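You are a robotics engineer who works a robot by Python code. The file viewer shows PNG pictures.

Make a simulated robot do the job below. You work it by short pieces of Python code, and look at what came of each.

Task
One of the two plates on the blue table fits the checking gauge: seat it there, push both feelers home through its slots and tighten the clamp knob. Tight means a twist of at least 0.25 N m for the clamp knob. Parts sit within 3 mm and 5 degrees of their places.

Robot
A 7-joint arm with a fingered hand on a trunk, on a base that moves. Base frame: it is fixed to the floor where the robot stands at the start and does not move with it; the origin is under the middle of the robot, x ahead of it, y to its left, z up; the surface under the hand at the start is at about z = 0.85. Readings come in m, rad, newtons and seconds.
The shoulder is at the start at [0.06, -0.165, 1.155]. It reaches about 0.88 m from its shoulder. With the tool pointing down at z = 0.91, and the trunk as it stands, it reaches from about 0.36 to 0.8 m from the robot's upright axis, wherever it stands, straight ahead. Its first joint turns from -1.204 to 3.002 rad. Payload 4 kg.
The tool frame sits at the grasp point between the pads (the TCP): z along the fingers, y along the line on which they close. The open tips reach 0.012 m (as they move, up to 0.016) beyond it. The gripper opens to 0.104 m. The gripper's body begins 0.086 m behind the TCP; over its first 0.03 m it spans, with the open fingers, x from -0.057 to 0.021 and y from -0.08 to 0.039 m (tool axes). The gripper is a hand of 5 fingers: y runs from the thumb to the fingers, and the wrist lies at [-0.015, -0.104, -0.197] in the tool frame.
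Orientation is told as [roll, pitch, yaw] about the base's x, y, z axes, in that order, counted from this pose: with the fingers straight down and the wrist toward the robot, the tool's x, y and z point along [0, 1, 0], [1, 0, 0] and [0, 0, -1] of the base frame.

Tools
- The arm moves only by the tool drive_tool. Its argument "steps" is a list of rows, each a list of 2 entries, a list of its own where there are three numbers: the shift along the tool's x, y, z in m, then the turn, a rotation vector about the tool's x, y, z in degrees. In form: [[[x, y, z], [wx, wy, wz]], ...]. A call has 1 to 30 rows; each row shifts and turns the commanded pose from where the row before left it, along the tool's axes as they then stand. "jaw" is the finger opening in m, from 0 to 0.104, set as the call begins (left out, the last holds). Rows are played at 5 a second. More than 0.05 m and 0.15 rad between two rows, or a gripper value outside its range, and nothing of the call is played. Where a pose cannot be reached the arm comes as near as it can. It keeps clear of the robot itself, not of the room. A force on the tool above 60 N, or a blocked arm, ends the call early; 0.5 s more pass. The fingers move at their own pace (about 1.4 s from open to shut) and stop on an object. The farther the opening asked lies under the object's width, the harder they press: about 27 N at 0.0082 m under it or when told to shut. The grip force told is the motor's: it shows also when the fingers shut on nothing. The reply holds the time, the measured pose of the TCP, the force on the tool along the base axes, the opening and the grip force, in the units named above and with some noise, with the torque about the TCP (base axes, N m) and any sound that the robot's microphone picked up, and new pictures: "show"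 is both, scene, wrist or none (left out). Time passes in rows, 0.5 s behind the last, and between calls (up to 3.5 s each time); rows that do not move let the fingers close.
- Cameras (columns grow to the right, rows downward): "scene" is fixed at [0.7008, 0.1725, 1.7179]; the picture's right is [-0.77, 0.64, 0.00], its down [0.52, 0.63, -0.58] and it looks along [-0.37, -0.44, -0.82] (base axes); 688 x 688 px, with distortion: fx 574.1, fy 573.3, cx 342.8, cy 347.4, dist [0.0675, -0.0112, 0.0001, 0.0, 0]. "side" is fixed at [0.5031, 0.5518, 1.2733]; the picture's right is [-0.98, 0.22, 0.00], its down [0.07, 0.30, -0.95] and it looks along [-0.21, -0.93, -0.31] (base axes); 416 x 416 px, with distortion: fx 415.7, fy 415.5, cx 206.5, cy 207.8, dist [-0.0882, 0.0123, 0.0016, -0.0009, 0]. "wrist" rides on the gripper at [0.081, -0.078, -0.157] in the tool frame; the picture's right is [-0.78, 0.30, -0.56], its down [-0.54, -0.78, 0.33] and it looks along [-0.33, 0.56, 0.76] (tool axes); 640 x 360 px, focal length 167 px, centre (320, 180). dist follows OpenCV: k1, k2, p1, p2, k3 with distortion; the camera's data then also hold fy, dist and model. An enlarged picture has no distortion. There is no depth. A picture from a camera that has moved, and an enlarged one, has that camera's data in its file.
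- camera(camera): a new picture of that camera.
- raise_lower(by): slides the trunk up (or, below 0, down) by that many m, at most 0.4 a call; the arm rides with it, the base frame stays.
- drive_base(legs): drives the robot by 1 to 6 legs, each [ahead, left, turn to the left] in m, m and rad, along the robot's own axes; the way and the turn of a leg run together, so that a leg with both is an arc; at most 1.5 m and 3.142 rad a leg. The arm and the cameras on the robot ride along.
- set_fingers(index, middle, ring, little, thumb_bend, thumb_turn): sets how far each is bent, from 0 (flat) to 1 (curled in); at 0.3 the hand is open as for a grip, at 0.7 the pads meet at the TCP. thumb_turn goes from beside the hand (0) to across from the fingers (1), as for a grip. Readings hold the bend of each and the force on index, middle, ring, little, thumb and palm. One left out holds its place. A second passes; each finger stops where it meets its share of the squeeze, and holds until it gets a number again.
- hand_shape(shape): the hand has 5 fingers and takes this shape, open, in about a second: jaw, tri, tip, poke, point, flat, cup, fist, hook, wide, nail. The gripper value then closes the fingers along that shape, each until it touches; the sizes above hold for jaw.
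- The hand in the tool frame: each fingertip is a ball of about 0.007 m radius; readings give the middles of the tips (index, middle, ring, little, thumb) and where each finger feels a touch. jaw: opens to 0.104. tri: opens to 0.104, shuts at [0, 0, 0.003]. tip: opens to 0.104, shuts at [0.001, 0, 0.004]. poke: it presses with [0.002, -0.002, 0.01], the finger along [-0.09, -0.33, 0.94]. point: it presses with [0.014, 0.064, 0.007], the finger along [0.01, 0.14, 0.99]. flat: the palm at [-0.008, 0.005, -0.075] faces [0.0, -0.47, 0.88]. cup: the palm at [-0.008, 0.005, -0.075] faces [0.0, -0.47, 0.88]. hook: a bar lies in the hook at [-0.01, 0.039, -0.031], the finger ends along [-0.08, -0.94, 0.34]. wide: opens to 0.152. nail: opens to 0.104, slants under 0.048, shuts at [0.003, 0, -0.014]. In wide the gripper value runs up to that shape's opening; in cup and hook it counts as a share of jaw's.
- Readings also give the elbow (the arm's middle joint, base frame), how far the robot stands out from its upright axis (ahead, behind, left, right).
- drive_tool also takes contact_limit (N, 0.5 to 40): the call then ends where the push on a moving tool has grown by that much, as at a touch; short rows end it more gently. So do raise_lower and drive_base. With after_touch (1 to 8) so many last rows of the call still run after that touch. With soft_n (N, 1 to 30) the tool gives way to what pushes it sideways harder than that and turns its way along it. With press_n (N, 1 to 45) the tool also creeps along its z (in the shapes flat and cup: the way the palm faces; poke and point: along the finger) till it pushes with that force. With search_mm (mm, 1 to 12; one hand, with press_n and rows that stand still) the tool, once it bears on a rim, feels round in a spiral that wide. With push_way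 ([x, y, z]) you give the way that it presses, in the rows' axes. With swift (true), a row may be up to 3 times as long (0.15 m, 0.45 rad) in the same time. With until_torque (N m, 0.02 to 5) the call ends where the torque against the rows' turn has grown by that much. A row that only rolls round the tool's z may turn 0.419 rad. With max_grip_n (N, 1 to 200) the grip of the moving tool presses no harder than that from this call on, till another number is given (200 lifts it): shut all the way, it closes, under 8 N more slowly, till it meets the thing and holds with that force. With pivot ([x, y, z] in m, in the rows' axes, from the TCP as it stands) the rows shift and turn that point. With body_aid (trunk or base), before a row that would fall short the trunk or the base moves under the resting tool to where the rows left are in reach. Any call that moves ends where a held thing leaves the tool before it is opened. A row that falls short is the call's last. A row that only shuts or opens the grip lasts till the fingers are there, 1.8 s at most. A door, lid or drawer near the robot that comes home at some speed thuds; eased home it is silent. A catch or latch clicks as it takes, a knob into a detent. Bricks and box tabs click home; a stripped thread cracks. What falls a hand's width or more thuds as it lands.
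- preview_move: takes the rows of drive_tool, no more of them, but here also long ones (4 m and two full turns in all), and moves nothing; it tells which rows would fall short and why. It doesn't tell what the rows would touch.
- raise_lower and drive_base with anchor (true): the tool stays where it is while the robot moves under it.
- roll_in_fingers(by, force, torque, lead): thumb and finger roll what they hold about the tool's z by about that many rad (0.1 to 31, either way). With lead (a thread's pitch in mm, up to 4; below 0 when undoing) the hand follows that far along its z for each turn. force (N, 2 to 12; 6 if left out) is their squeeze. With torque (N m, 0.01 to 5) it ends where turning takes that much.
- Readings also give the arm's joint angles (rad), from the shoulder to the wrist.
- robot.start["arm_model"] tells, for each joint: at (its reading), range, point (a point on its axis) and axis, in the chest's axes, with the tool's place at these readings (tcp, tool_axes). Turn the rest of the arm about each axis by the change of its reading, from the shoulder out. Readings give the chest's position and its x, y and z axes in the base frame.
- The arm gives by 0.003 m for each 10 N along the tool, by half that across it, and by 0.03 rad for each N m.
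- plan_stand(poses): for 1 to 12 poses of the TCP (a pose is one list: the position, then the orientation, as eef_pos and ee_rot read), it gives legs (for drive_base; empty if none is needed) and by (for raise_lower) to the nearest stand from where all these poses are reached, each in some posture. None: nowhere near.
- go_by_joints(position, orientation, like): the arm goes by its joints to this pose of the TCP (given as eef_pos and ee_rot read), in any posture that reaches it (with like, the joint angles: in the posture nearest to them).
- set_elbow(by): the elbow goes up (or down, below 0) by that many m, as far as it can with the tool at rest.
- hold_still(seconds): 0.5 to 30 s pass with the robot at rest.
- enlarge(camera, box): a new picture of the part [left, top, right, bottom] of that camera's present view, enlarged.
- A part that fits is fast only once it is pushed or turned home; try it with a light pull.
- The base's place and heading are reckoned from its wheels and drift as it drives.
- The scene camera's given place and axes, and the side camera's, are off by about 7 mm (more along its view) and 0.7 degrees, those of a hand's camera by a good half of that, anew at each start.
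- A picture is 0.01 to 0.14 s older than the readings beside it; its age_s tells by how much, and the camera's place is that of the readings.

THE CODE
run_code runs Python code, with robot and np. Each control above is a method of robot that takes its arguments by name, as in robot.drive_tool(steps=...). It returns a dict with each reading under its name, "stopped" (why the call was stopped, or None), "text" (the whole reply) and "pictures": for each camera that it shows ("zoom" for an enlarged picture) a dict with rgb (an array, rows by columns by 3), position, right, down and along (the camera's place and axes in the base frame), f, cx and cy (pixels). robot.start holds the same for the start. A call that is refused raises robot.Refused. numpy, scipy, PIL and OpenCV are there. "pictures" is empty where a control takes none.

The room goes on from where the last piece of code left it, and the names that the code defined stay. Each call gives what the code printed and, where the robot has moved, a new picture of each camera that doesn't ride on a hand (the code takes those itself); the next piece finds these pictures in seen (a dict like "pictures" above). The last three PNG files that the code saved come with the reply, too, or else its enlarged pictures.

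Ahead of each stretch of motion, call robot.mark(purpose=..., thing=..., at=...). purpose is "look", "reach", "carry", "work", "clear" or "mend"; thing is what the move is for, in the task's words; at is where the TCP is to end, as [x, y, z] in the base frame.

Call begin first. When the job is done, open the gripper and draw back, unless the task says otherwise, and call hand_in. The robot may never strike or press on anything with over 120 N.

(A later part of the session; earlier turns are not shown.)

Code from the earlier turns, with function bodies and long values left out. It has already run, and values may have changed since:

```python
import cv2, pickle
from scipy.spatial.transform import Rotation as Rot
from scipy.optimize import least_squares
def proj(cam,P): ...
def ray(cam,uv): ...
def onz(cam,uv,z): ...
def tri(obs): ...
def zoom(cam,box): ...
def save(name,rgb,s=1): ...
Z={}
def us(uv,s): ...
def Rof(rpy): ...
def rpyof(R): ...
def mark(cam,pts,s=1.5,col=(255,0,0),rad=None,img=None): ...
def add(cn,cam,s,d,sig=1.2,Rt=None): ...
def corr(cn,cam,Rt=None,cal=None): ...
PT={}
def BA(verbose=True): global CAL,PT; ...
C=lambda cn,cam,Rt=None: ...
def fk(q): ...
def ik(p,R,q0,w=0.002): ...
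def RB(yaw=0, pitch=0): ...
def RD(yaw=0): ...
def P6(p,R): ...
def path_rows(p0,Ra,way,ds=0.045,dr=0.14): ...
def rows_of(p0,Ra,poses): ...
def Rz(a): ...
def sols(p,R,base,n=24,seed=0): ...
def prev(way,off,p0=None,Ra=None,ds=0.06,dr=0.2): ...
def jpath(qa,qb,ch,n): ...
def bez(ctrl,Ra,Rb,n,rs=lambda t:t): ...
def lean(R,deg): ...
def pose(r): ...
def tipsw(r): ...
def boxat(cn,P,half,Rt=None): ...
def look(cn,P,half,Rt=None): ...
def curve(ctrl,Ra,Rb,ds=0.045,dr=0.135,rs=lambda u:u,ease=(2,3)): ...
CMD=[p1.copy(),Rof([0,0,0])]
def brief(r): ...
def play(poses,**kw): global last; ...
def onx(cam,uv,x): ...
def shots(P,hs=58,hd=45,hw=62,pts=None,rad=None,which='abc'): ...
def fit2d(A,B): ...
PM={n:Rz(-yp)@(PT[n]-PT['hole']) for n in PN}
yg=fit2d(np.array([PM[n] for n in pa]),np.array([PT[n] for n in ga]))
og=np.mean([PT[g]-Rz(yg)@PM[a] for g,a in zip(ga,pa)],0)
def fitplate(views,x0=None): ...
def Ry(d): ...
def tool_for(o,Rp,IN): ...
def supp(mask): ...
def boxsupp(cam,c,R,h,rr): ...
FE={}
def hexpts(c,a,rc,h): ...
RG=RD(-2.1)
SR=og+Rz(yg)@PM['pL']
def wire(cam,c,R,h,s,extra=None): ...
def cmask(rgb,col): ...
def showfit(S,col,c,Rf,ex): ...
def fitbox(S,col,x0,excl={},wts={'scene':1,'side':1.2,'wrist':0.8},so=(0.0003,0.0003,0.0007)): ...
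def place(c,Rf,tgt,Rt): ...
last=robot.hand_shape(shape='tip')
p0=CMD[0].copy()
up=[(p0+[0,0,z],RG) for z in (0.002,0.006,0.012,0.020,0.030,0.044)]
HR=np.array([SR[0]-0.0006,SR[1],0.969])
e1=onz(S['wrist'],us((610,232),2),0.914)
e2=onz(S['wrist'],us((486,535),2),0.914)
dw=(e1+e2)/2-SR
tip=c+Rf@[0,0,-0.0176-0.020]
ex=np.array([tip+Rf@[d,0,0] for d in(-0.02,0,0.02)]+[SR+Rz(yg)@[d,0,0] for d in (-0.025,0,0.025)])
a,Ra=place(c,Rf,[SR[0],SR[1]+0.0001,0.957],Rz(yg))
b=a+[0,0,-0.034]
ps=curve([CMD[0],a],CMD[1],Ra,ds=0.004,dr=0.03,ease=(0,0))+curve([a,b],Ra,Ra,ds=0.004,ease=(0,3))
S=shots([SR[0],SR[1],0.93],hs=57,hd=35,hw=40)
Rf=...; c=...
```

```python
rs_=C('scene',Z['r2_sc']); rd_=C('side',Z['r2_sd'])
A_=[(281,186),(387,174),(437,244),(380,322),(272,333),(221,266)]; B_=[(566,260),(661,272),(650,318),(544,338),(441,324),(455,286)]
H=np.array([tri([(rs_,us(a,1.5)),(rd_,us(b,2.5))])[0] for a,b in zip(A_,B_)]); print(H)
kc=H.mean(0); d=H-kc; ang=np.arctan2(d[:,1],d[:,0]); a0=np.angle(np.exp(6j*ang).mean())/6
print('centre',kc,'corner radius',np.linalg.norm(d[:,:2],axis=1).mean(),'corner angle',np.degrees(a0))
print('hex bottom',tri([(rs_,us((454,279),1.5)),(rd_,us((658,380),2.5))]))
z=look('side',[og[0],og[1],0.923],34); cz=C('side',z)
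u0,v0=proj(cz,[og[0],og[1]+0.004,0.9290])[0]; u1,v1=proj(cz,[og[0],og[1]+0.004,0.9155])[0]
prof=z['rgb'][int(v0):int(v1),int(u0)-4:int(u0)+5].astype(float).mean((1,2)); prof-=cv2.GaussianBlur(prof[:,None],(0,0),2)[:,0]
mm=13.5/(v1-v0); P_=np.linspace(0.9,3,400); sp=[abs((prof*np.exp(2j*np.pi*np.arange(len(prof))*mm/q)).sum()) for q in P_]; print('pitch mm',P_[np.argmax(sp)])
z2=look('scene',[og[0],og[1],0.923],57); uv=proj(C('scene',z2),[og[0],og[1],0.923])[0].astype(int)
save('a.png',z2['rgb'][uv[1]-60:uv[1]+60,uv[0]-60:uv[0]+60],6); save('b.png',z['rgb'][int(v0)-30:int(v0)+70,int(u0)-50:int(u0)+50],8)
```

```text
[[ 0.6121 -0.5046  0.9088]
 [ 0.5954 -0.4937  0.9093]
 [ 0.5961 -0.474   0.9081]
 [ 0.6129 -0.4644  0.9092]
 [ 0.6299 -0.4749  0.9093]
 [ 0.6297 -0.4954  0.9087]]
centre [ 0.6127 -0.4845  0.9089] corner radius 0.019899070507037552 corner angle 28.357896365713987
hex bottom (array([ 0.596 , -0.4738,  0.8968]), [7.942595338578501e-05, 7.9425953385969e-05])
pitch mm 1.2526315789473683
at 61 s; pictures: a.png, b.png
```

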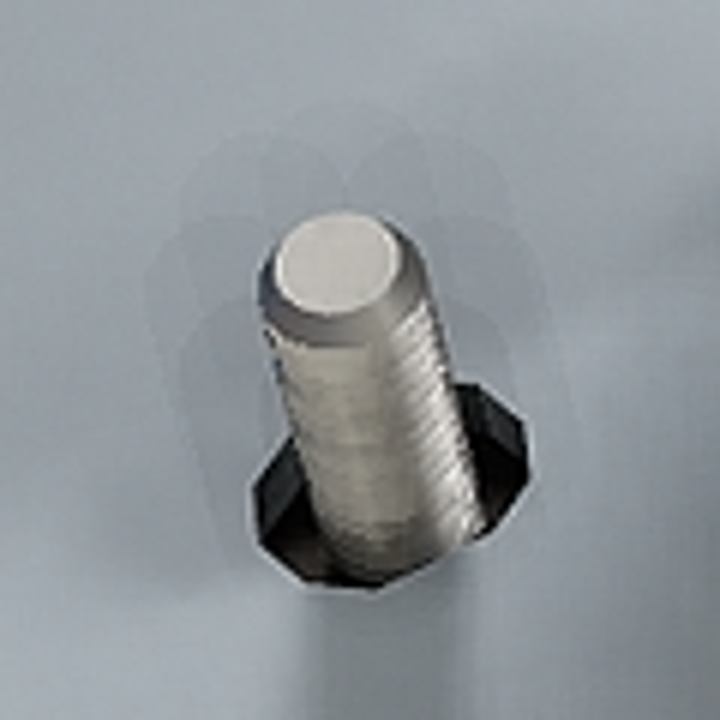

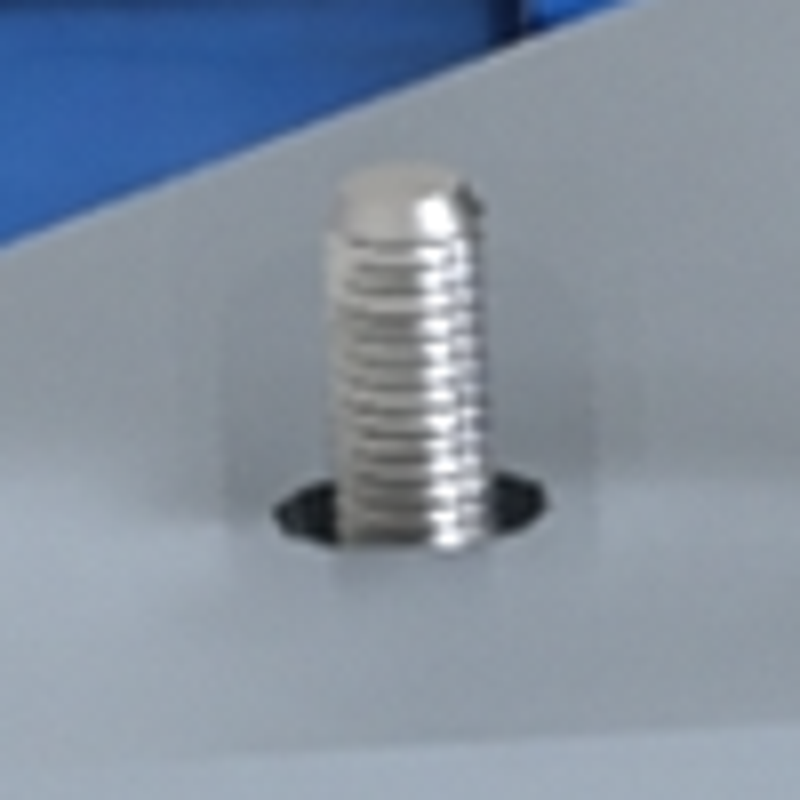

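```python
p0,Ra=CMD[0].copy(),CMD[1].copy()
robot.mark(purpose='clear',thing='red feeler',at=(p0+[0,0,0.035]).tolist())
play([(p0,Ra)]*2+[(p0+[0,0,z],Ra) for z in (0.004,0.016,0.036)],jaw=0.068)
RK=RD(-1.6); HOV=np.array([kc[0],kc[1],0.932])
b=CMD[0].copy()
robot.mark(purpose='reach',thing='clamp knob',at=[kc[0],kc[1],0.906])
play(curve([b,b+[0.02,-0.005,0.02],[0.53,-0.45,0.99],HOV+[0,0,0.04],HOV],Ra,RK,ds=0.04,ease=(1,3)),jaw=0.052)
S=shots([kc[0],kc[1],0.91],hs=57,hd=35,hw=36,pts=tipsw(last),rad=0.007)
cw=S['wrist']; hp=hexpts(kc,a0,0.0199,0.012); print(np.round((proj(cw,np.r_[hp,[kc]])+.5)*2-.5))
save('c.png',mark(cw,np.r_[hp,[kc]],2,img=mark(dict(cw,rgb=np.clip((cw['rgb']/255.)**0.6*255,0,255).astype(np.uint8)),tipsw(last),2,rad=0.007),col=(0,255,0)))
```

```text
stopped: None | err mm [ 1.   1.  -0.4] deg [0.   0.11 0.  ]
clock: 63.5
eef_pos: [0.3848, -0.3907, 0.972]
ee_rot: [0.037, 0.004, -0.041]
contact_force: [0.2, -0.5, 0.2]
ft_torque: [-0.03, 0.0, -0.02]
grip_width: 0.0697
grip_force: 0.1
shape: tip
bend: [0.43, 0.93, 0.95, 0.96, 0.43, 1.0]
finger forces: [0.1, 0.0, 0.1, 0.1, 0.2, 0.0]
fingertips: [[0.0002, 0.0413, 0.004], [-0.0098, -0.004, -0.0476], [-0.0254, -0.0073, -0.0562], [-0.0358, -0.0075, -0.0619], [-0.0003, -0.0433, 0.0031]]
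joint angles: [0.932, 1.122, -0.75, 2.032, 0.991, -1.41, 0.794]
elbow: [0.0465, -0.6058, 1.0742]
joints allow a turn about the tool's z of: [2.269, -3.491]
trunk travel left (down, up): [-0.651, 0.259]
stopped: None | err mm [ 2.4 -0.9 -2.3] deg [0.3  0.51 0.11]
clock: 65.7
eef_pos: [0.6151, -0.4854, 0.9297]
ee_rot: [0.005, 0.009, -0.026]
contact_force: [0.7, -0.1, 0.2]
ft_torque: [0.0, -0.01, 0.01]
grip_width: 0.0515
grip_force: 0.1
shape: tip
bend: [0.5, 0.93, 0.95, 0.96, 0.5, 1.0]
finger forces: [0.0, 0.0, 0.1, 0.0, 0.0, 0.1]
fingertips: [[0.0008, 0.0329, 0.0042], [-0.0093, -0.0039, -0.0467], [-0.0256, -0.0076, -0.0549], [-0.0362, -0.0084, -0.0608], [0.0006, -0.0339, 0.0028]]
joint angles: [1.265, 0.588, -0.806, 0.761, 0.934, -1.122, 0.044]
elbow: [0.1927, -0.4828, 1.0813]
joints allow a turn about the tool's z of: [1.047, -0.349]
trunk travel left (down, up): [-0.651, 0.259]
[[619. 206.]
 [502. 287.]
 [516. 459.]
 [653. 532.]
 [761. 436.]
 [741. 281.]
 [575. 227.]
 [460. 306.]
 [472. 470.]
 [605. 540.]
 [711. 448.]
 [694. 298.]
 [636. 364.]]
at 66 s; pictures: scene, side, a.png, b.png, c.png
```

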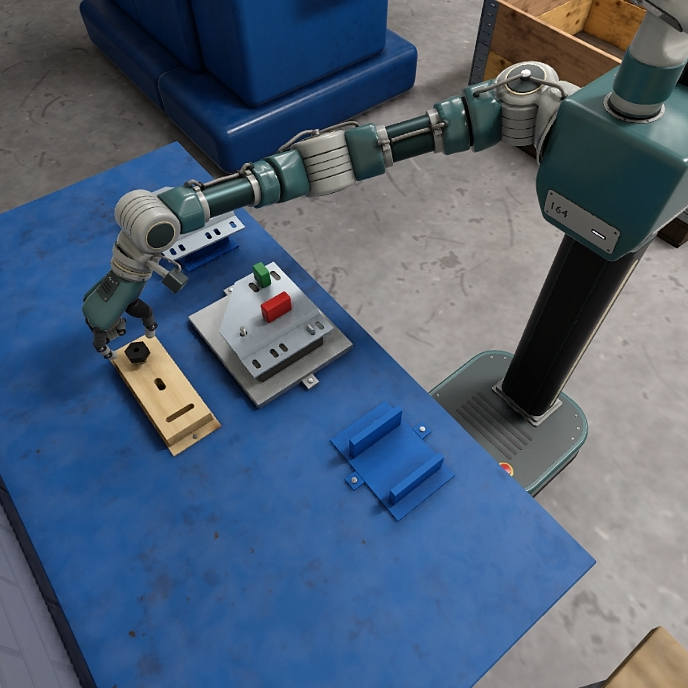

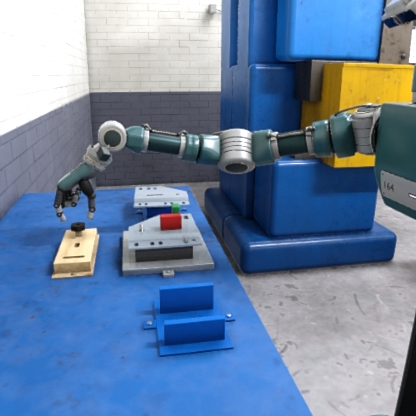

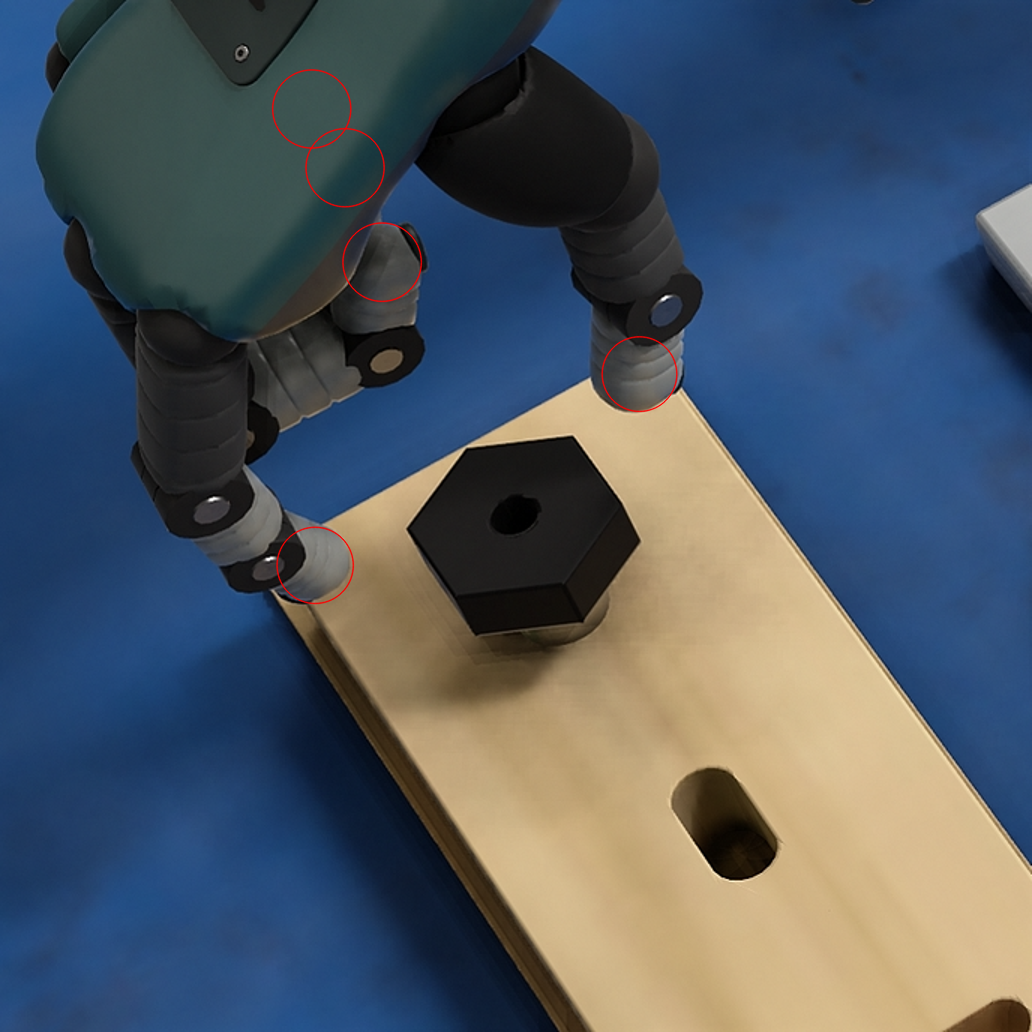

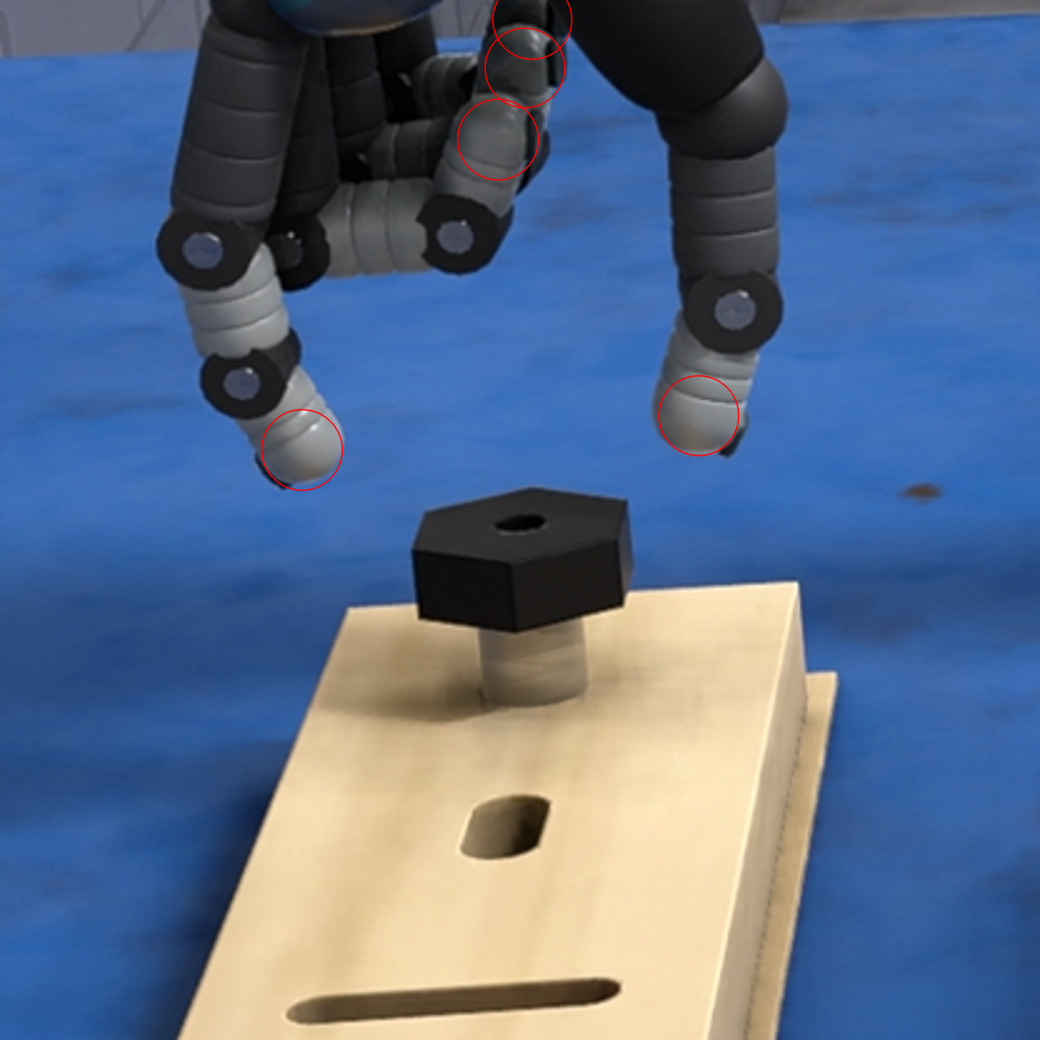

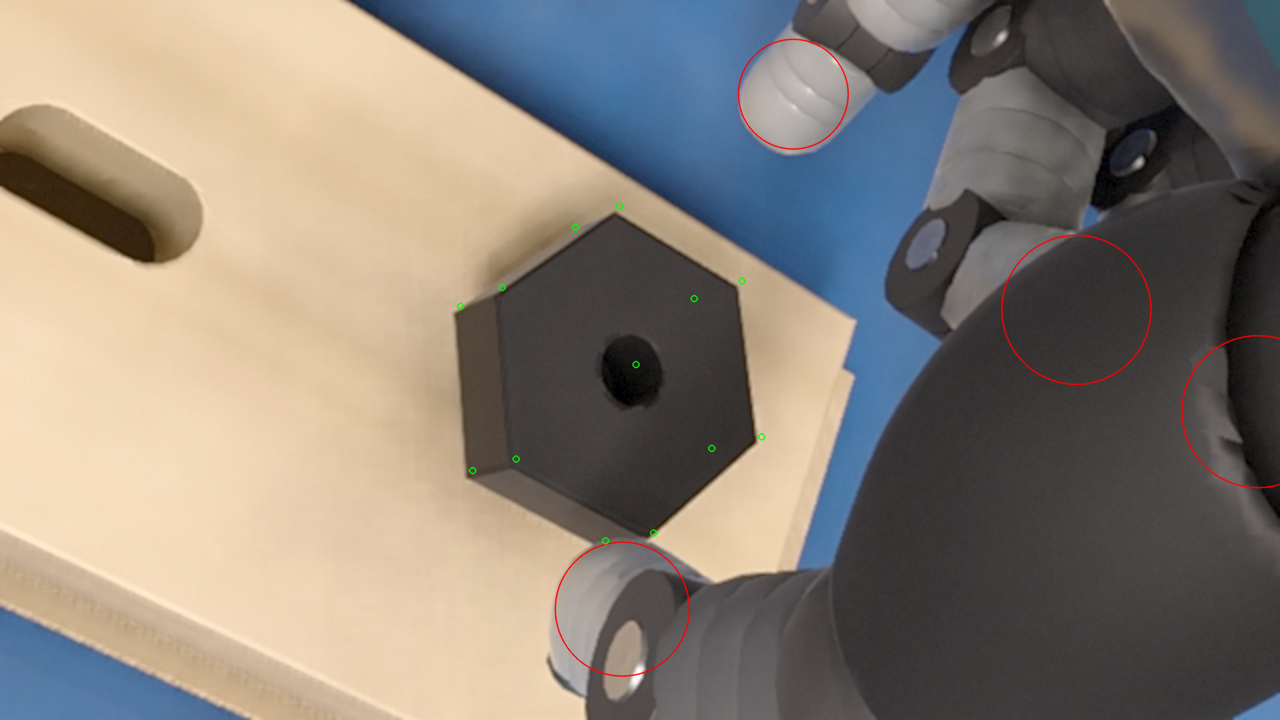

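```python
CMD[0],CMD[1]=pose(last)
GK=np.array([0.6122,-0.4850,0.9060])
play(curve([CMD[0],[GK[0],GK[1],0.92],GK],CMD[1],RK,ds=0.010,ease=(1,1)))
play([(GK,RK)],jaw=0.025); print(last.get('touch'))
S=shots([kc[0],kc[1],0.90],hs=57,hd=35,hw=34,pts=np.r_[hp,[kc]])
```

```text
stopped: None | err mm [-0.7  1.5  0. ] deg [-0.22  0.18  0.28]
clock: 66.9
eef_pos: [0.6115, -0.4835, 0.906]
ee_rot: [-0.004, 0.003, -0.023]
contact_force: [1.0, 0.4, 0.4]
ft_torque: [0.03, 0.0, 0.03]
grip_width: 0.0515
grip_force: 0.0
shape: tip
bend: [0.5, 0.93, 0.95, 0.96, 0.5, 1.0]
finger forces: [0.0, 0.0, 0.0, 0.1, 0.0, 0.1]
fingertips: [[0.0008, 0.0329, 0.0042], [-0.0093, -0.0039, -0.0467], [-0.0256, -0.0076, -0.0549], [-0.0362, -0.0084, -0.0608], [0.0006, -0.0339, 0.0028]]
joint angles: [1.223, 0.609, -0.845, 0.799, 0.949, -1.075, 0.073]
elbow: [0.1834, -0.4904, 1.0703]
joints allow a turn about the tool's z of: [1.222, -0.349]
trunk travel left (down, up): [-0.651, 0.259]
stopped: None | err mm [-0.7  1.5  0. ] deg [-0.22  0.18  0.28]
clock: 68.2
eef_pos: [0.6115, -0.4835, 0.906]
ee_rot: [-0.004, 0.003, -0.023]
contact_force: [-1.1, -0.4, 0.4]
mean force: [-0.13, 0.13, -0.04]
ft_torque: [0.03, 0.02, -0.02]
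grip_width: 0.0332
grip_force: 12.2
shape: tip
bend: [0.56, 0.97, 0.99, 1.0, 0.56, 1.0]
finger forces: [11.3, 0.1, 0.0, 0.0, 12.1, 0.1]
fingertips: [[0.0007, 0.0236, 0.0037], [-0.009, -0.0046, -0.0523], [-0.0257, -0.0069, -0.0612], [-0.0367, -0.0067, -0.0677], [0.0001, -0.0243, 0.0031]]
touch: [[-0.0014, 0.02, 0.0043], -, -, -, [-0.0004, -0.0187, 0.0024]]
joint angles: [1.223, 0.609, -0.845, 0.799, 0.949, -1.075, 0.073]
elbow: [0.1834, -0.4904, 1.0703]
joints allow a turn about the tool's z of: [1.222, -0.349]
trunk travel left (down, up): [-0.651, 0.259]
[[-0.0014, 0.02, 0.0043], None, None, None, [-0.0004, -0.0187, 0.0024]]
at 68 s; pictures: scene, side, a.png, b.png, c.png
```

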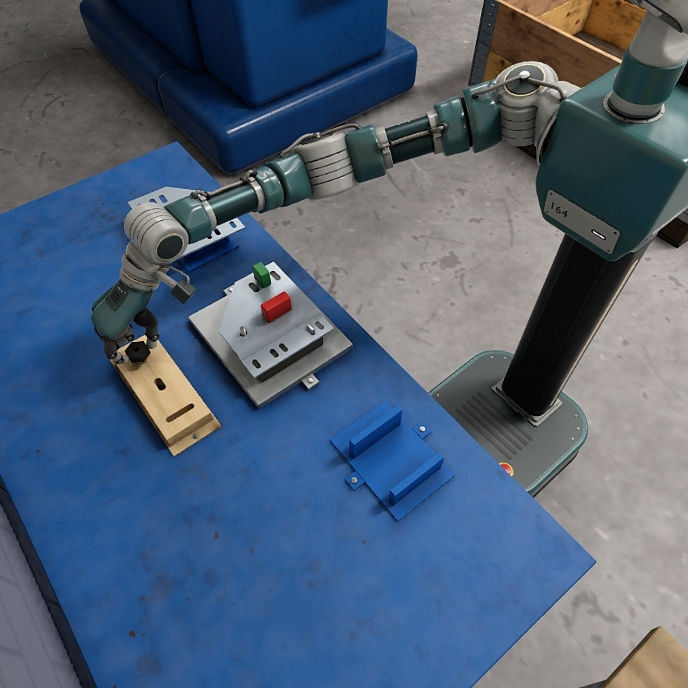

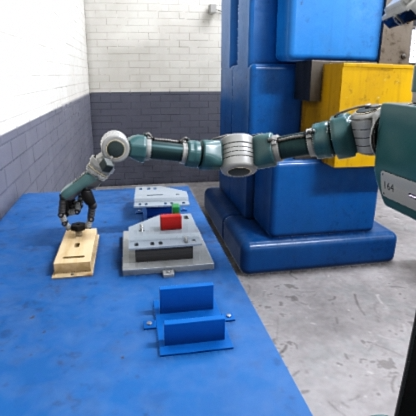

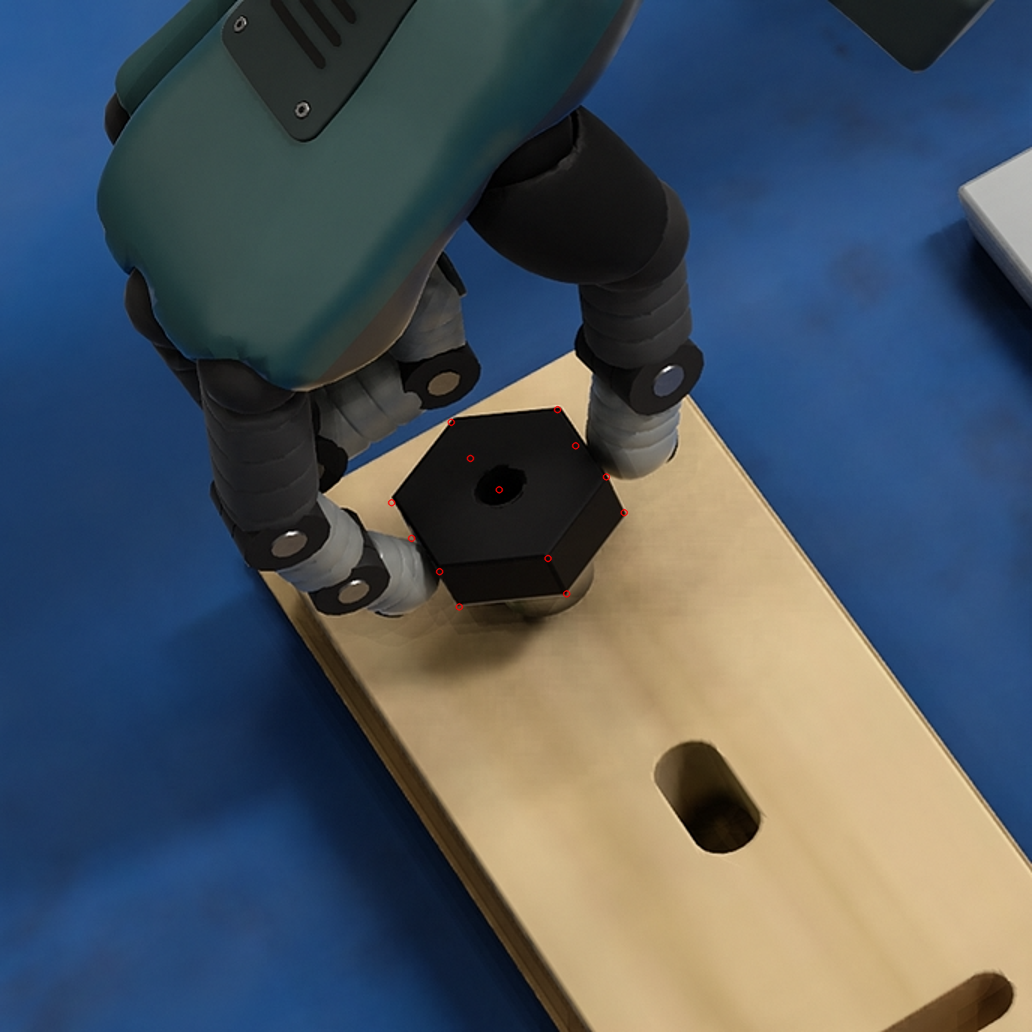

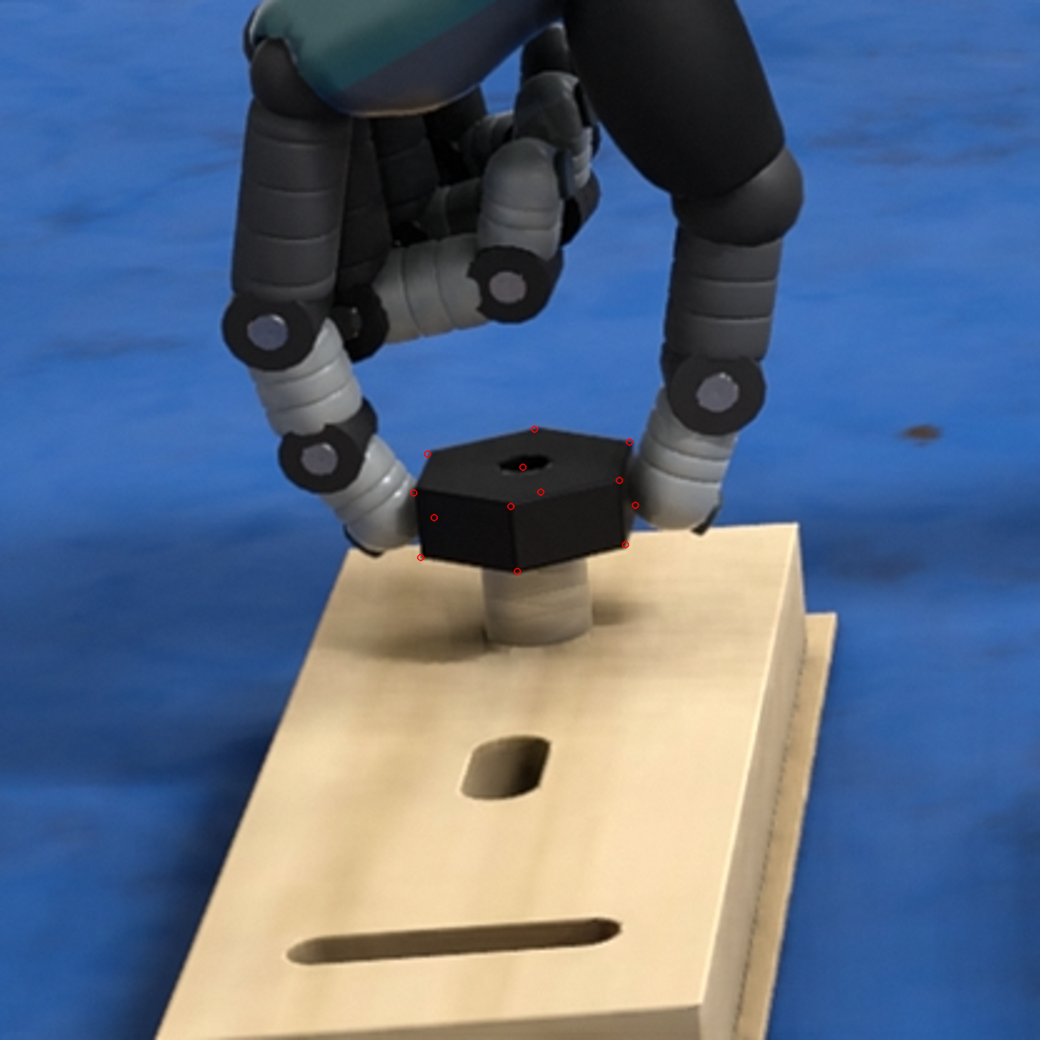

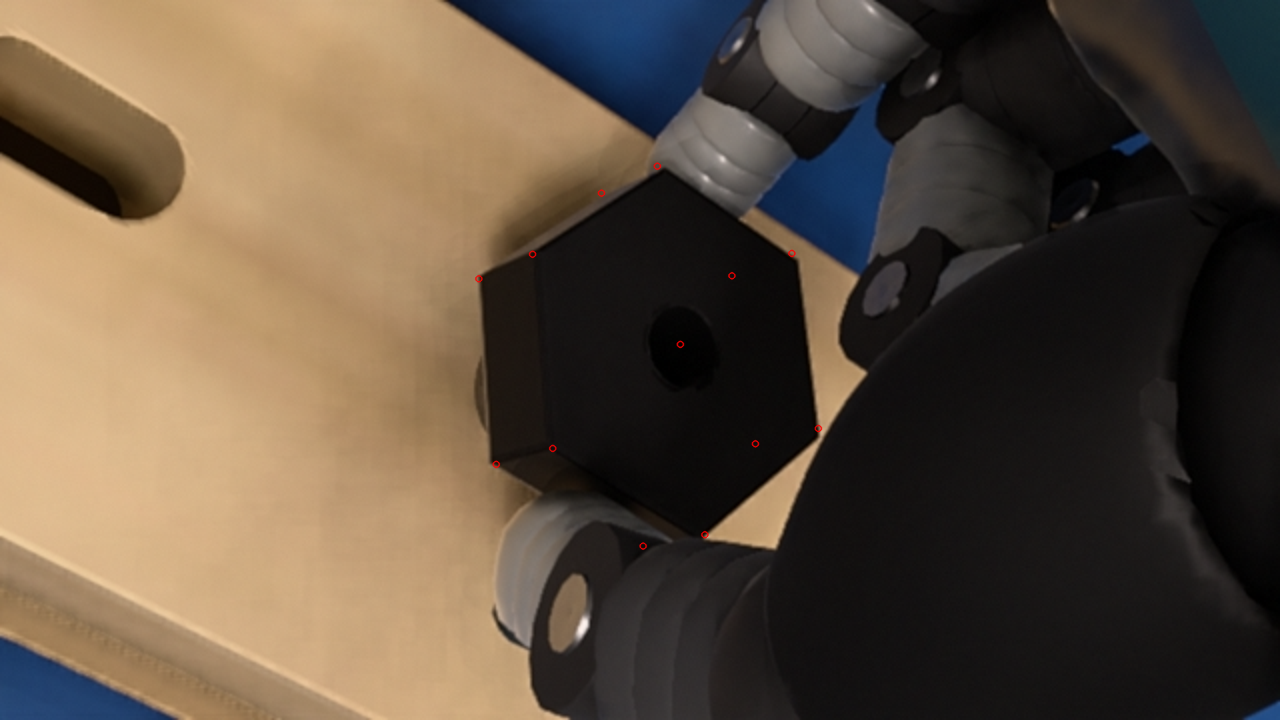

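```python
p0=CMD[0].copy()
up=[(p0+[0,0,z],RK) for z in (0.002,0.006,0.012,0.020,0.030)]
RS=RD(-50); HK=np.array([og[0],og[1],0.9665])+RS@np.array([0.001,0,0])
ps=up+curve([up[-1][0],up[-1][0]+[0,0,0.05],[0.53,-0.44,0.99],HK+[0,0,0.03],HK],RK,RS,ds=0.024,dr=0.11,ease=(1,3),rs=lambda u:(u-0.1)/0.8)
pv=robot.preview_move(steps=rows_of(CMD[0],CMD[1],ps+[(HK-[0,0,0.025],RS),(HK-[0,0,0.025],RD(-100))]))['text']; print(len(ps),pv)
if pv.startswith('every'):
    robot.mark(purpose='carry',thing='clamp knob',at=[og[0],og[1],0.958])
    play(ps+[ps[-1]]); print(last.get('touch'))
    S=shots([og[0],og[1],0.945],hs=57,hd=35,hw=34)
    for f_,cn,s in (('a','scene',1.5),('b','side',2.5),('c','wrist',2)): save(f_+'.png',np.clip((S[cn]['rgb']/255.)**0.65*255,0,255),s)
```

```text
17 every row is in reach
fingertips at the last pose, as now bent (base frame): [[0.451, -0.415, 0.937], [0.447, -0.386, 0.993], [0.432, -0.38, 1.001], [0.421, -0.378, 1.007], [0.46, -0.368, 0.937]]
stopped: None | err mm [-1.9  2.3  0.3] deg [-0.15 -0.27  0.1 ]
clock: 72.3
eef_pos: [0.4552, -0.3906, 0.9668]
ee_rot: [0.002, -0.005, -0.871]
contact_force: [-0.1, 0.1, -0.2]
ft_torque: [-0.02, 0.0, 0.0]
grip_width: 0.0322
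grip_force: 10.2
shape: tip
bend: [0.57, 1.0, 1.0, 1.0, 0.57, 1.0]
finger forces: [8.5, 0.0, 0.0, 0.0, 8.4, 0.0]
fingertips: [[0.0, 0.0222, 0.0035], [-0.0083, -0.0034, -0.0595], [-0.0249, -0.0042, -0.0653], [-0.0376, -0.0065, -0.07], [-0.0002, -0.0251, 0.002]]
touch: [[-0.0015, 0.0193, 0.0043], -, -, -, [-0.0023, -0.0201, 0.0024]]
joint angles: [1.11, 0.724, -0.888, 1.712, 0.553, -1.941, 1.408]
elbow: [0.1539, -0.5176, 1.0506]
joints allow a turn about the tool's z of: [1.92, -3.142]
trunk travel left (down, up): [-0.651, 0.259]
[[-0.0015, 0.0193, 0.0043], None, None, None, [-0.0023, -0.0201, 0.0024]]
at 72 s; pictures: scene, side, a.png, b.png, c.png
```

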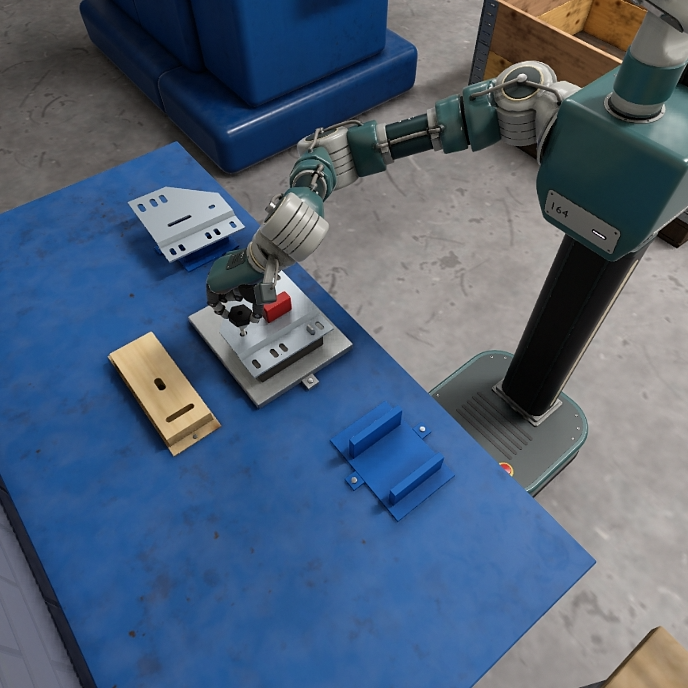

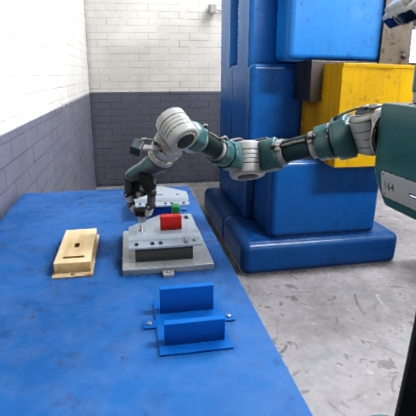

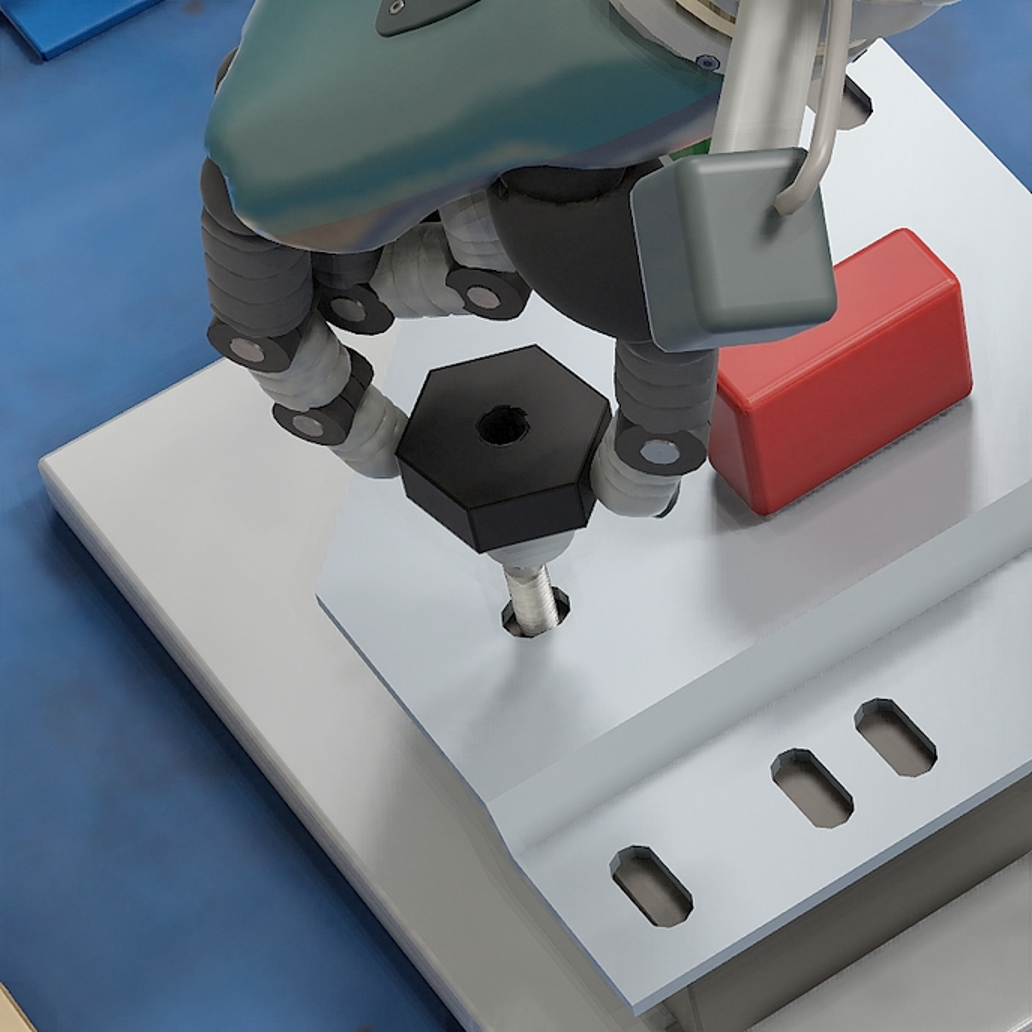

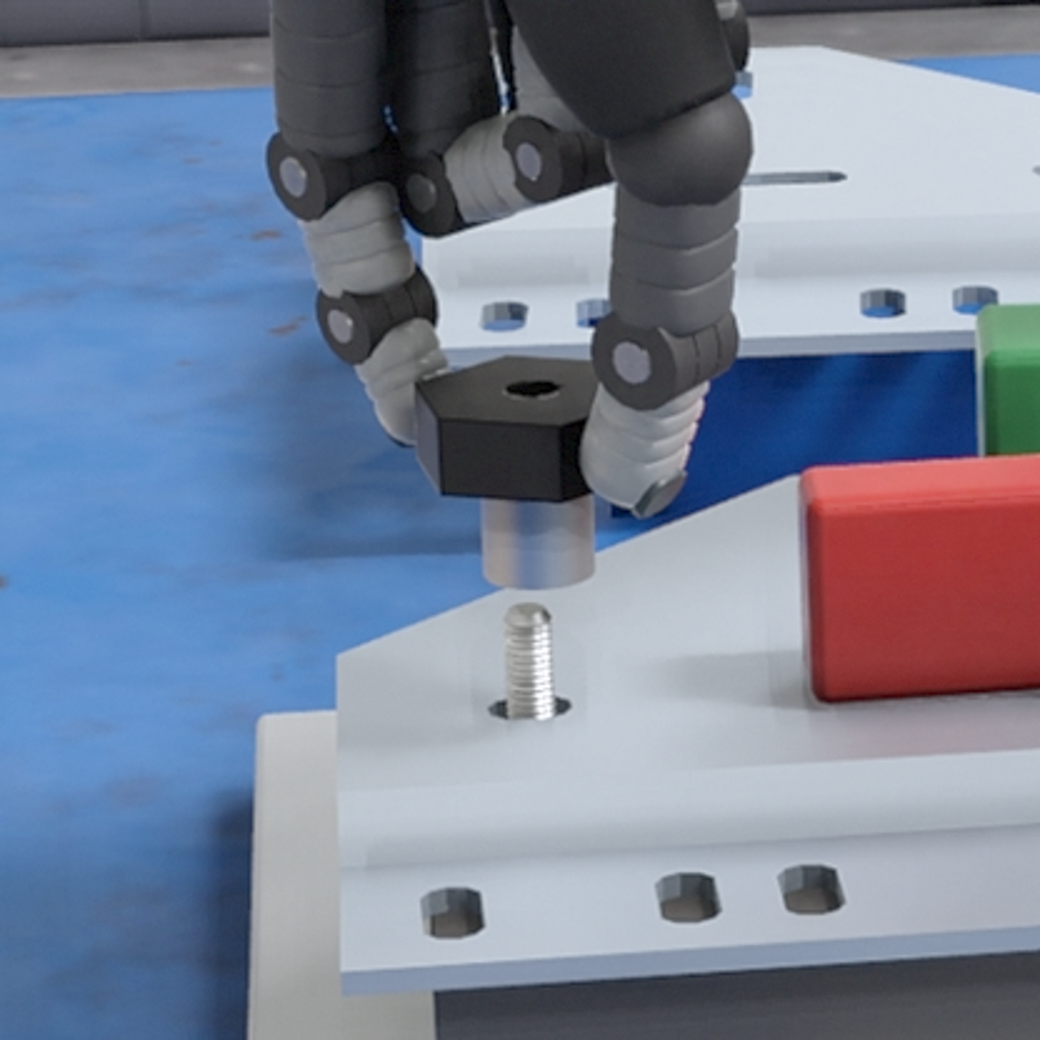

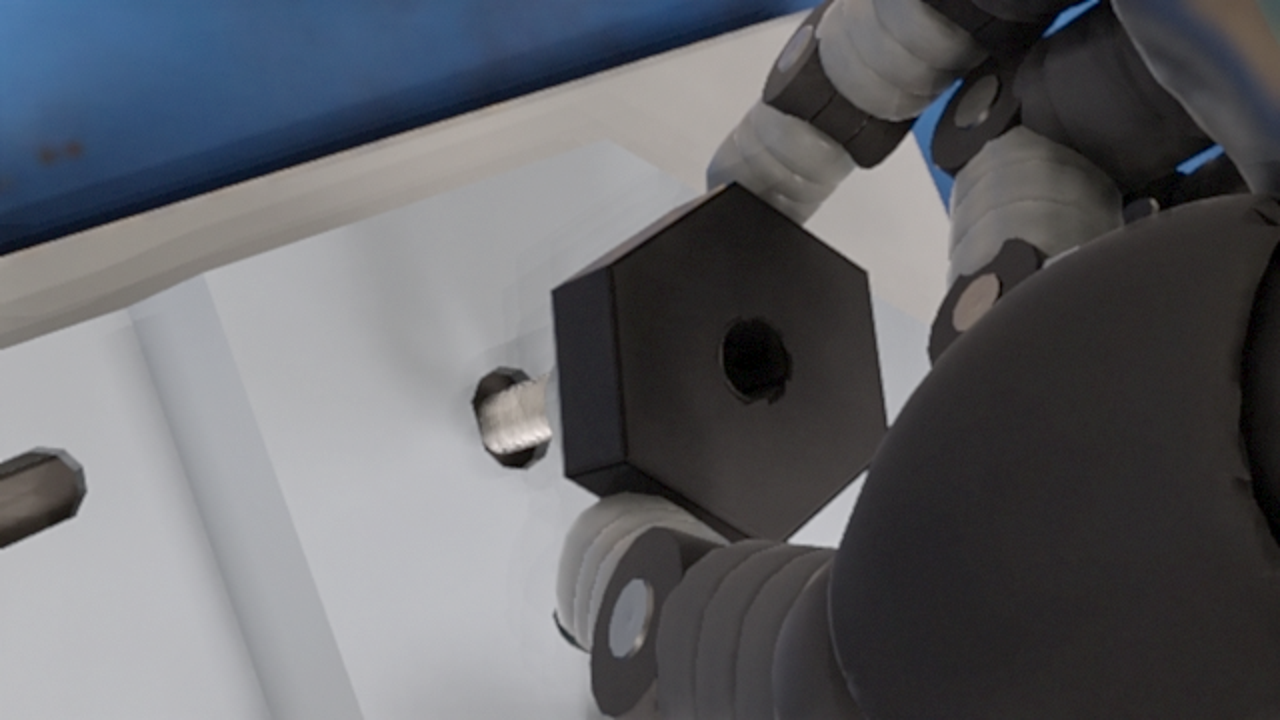

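```python
KM={'c':np.zeros(3),'hub':np.array([0,0,-0.030])}
for k in range(6):
    KM['t%d'%k]=np.array([0.0199*np.cos(k*np.pi/3),0.0199*np.sin(k*np.pi/3),0]); KM['b%d'%k]=KM['t%d'%k]-[0,0,0.012]
def fitknob(views,x0):
    def f(x):
        R=Rot.from_euler('ZYX',x[3:6][::-1]).as_matrix() if False else Rot.from_rotvec([x[3],x[4],0]).as_matrix()@Rz(x[5]); r=[]
        for cam,s,d,w in views:
            for n,uv in d.items(): r.append((proj(cam,x[:3]+R@KM[n]+(x[6:9] if w else 0))[0]-us(uv,s))*s)
        return np.concatenate(r+[x[6:9]/0.0004])
    s=least_squares(f,np.r_[x0,0,0,0],x_scale=0.001,loss='soft_l1',f_scale=1.5); x=s.x
    R=Rot.from_rotvec([x[3],x[4],0]).as_matrix()@Rz(x[5])
    print('rms',np.sqrt(np.mean(s.fun**2)),'top',x[:3],'tilt,yaw',np.degrees(x[3:6]),'woff',x[6:9]*1000,'hub bottom',x[:3]+R@KM['hub'])
    return x[:3],R
dw=onz(S['wrist'],us((607,140),2),0.914)-(og+Rz(yg)@PM['P3']); dw2=onz(S['wrist'],us((514,417),2),0.914)-og; print(dw*1000,dw2*1000)
cwk=dict(S['wrist']); cwk['position']=cwk['position']-(dw+dw2)/2
V=[(S['scene'],1.5,{'t0':(397,455),'t1':(469,508),'t2':(576,483),'t3':(610,402),'t4':(536,345),'t5':(430,371),'b0':(407,497),'b1':(479,553),'b2':(586,526),'c':(504,425)},0),
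   (S['side'],2.5,{'t0':(416,385),'t1':(438,419),'t2':(560,426),'t5':(505,355),'b0':(416,456),'b1':(441,494),'b2':(562,502),'c':(532,388),'hub':(538,570)},0),
   (cwk,2,{'t0':(735,182),'t1':(609,266),'t2':(626,461),'t5':(868,272),'b1':(552,291),'b2':(565,475),'c':(756,361)},1)]
kt,Rk=fitknob(V,np.r_[og[0],og[1],0.968,0,0,np.radians(-20)])
print('stud',PT['stud'],'side stud px',(proj(S['side'],PT['stud'])[0]+.5)*2.5-.5)
p,R=pose(last); print('knob top in tool',R.T@(kt-p))
```

```text
[-1.6885  2.2519  0.    ] [-1.1419  1.935   0.    ]
rms 1.3011827602882988 top [ 0.4536 -0.394   0.9677] tilt,yaw [  0.6679  -0.7548 -21.6621] woff [ 0.0684 -0.0619  0.2669] hub bottom [ 0.4539 -0.3937  0.9377]
stud [ 0.4563 -0.3933  0.9314] side stud px [525.7868 606.404 ]
knob top in tool [-0.0035  0.0016 -0.0009]
at 72 s; pictures: none, as the robot has not moved
```

```python
STUD=np.array([0.4561,-0.3934])
Rup=Rz(np.radians(-21.66))
a,Ra=place(kt,Rk,[STUD[0],STUD[1],0.9645],Rup); print(a-CMD[0])
b=a+[0,0,-0.022]
ps=curve([CMD[0],a],CMD[1],Ra,ds=0.002,dr=0.02,ease=(0,0))+curve([a,b],Ra,Ra,ds=0.0015,ease=(0,0))
play(ps,contact_limit=3); print(last.get('touch'))
def bright(S):
    for f_,cn,s in (('a','scene',1.5),('b','side',2.5),('c','wrist',2)):
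        if cn in S: save(f_+'.png',np.clip((S[cn]['rgb']/255.)**0.65*255,0,255),s)
S=shots([og[0],og[1],0.945],hs=57,hd=35,hw=34); bright(S)
```

```text
[ 0.0025  0.0006 -0.0033]
stopped: stopped in row 16: the force on the tool changed by as much as was asked; the commanded pose now lies on the row's line, as far along as the tool got | err mm [-0.7  1.2  5.5] deg [-0.13 -0.16  0.09]
clock: 76.0
eef_pos: [0.4589, -0.3911, 0.9467]
ee_rot: [-0.017, -0.004, -0.871]
contact_force: [-1.3, 0.1, -0.9]
ft_torque: [-0.02, -0.05, -0.05]
grip_width: 0.0327
grip_force: 15.3
shape: tip
bend: [0.58, 1.0, 1.0, 1.0, 0.57, 1.0]
finger forces: [12.0, 0.0, 0.0, 0.0, 13.5, 0.0]
fingertips: [[0.0016, 0.0231, 0.0038], [-0.0083, -0.0034, -0.0595], [-0.0249, -0.0042, -0.0653], [-0.0376, -0.0065, -0.07], [-0.0002, -0.024, 0.0023]]
touch: [[-0.0013, 0.0187, 0.0038], -, -, -, [-0.0028, -0.0204, 0.0027]]
joint angles: [1.086, 0.714, -0.904, 1.686, 0.532, -1.916, 1.407]
elbow: [0.1501, -0.5189, 1.0396]
joints allow a turn about the tool's z of: [1.92, -3.142]
trunk travel left (down, up): [-0.651, 0.259]
stopped in row 16: the force on the tool changed by as much as was asked; the commanded pose now lies on the row's line, as far along as the tool got
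[[-0.0013, 0.0187, 0.0038], None, None, None, [-0.0028, -0.0204, 0.0027]]
at 76 s; pictures: scene, side, a.png, b.png, c.png
```

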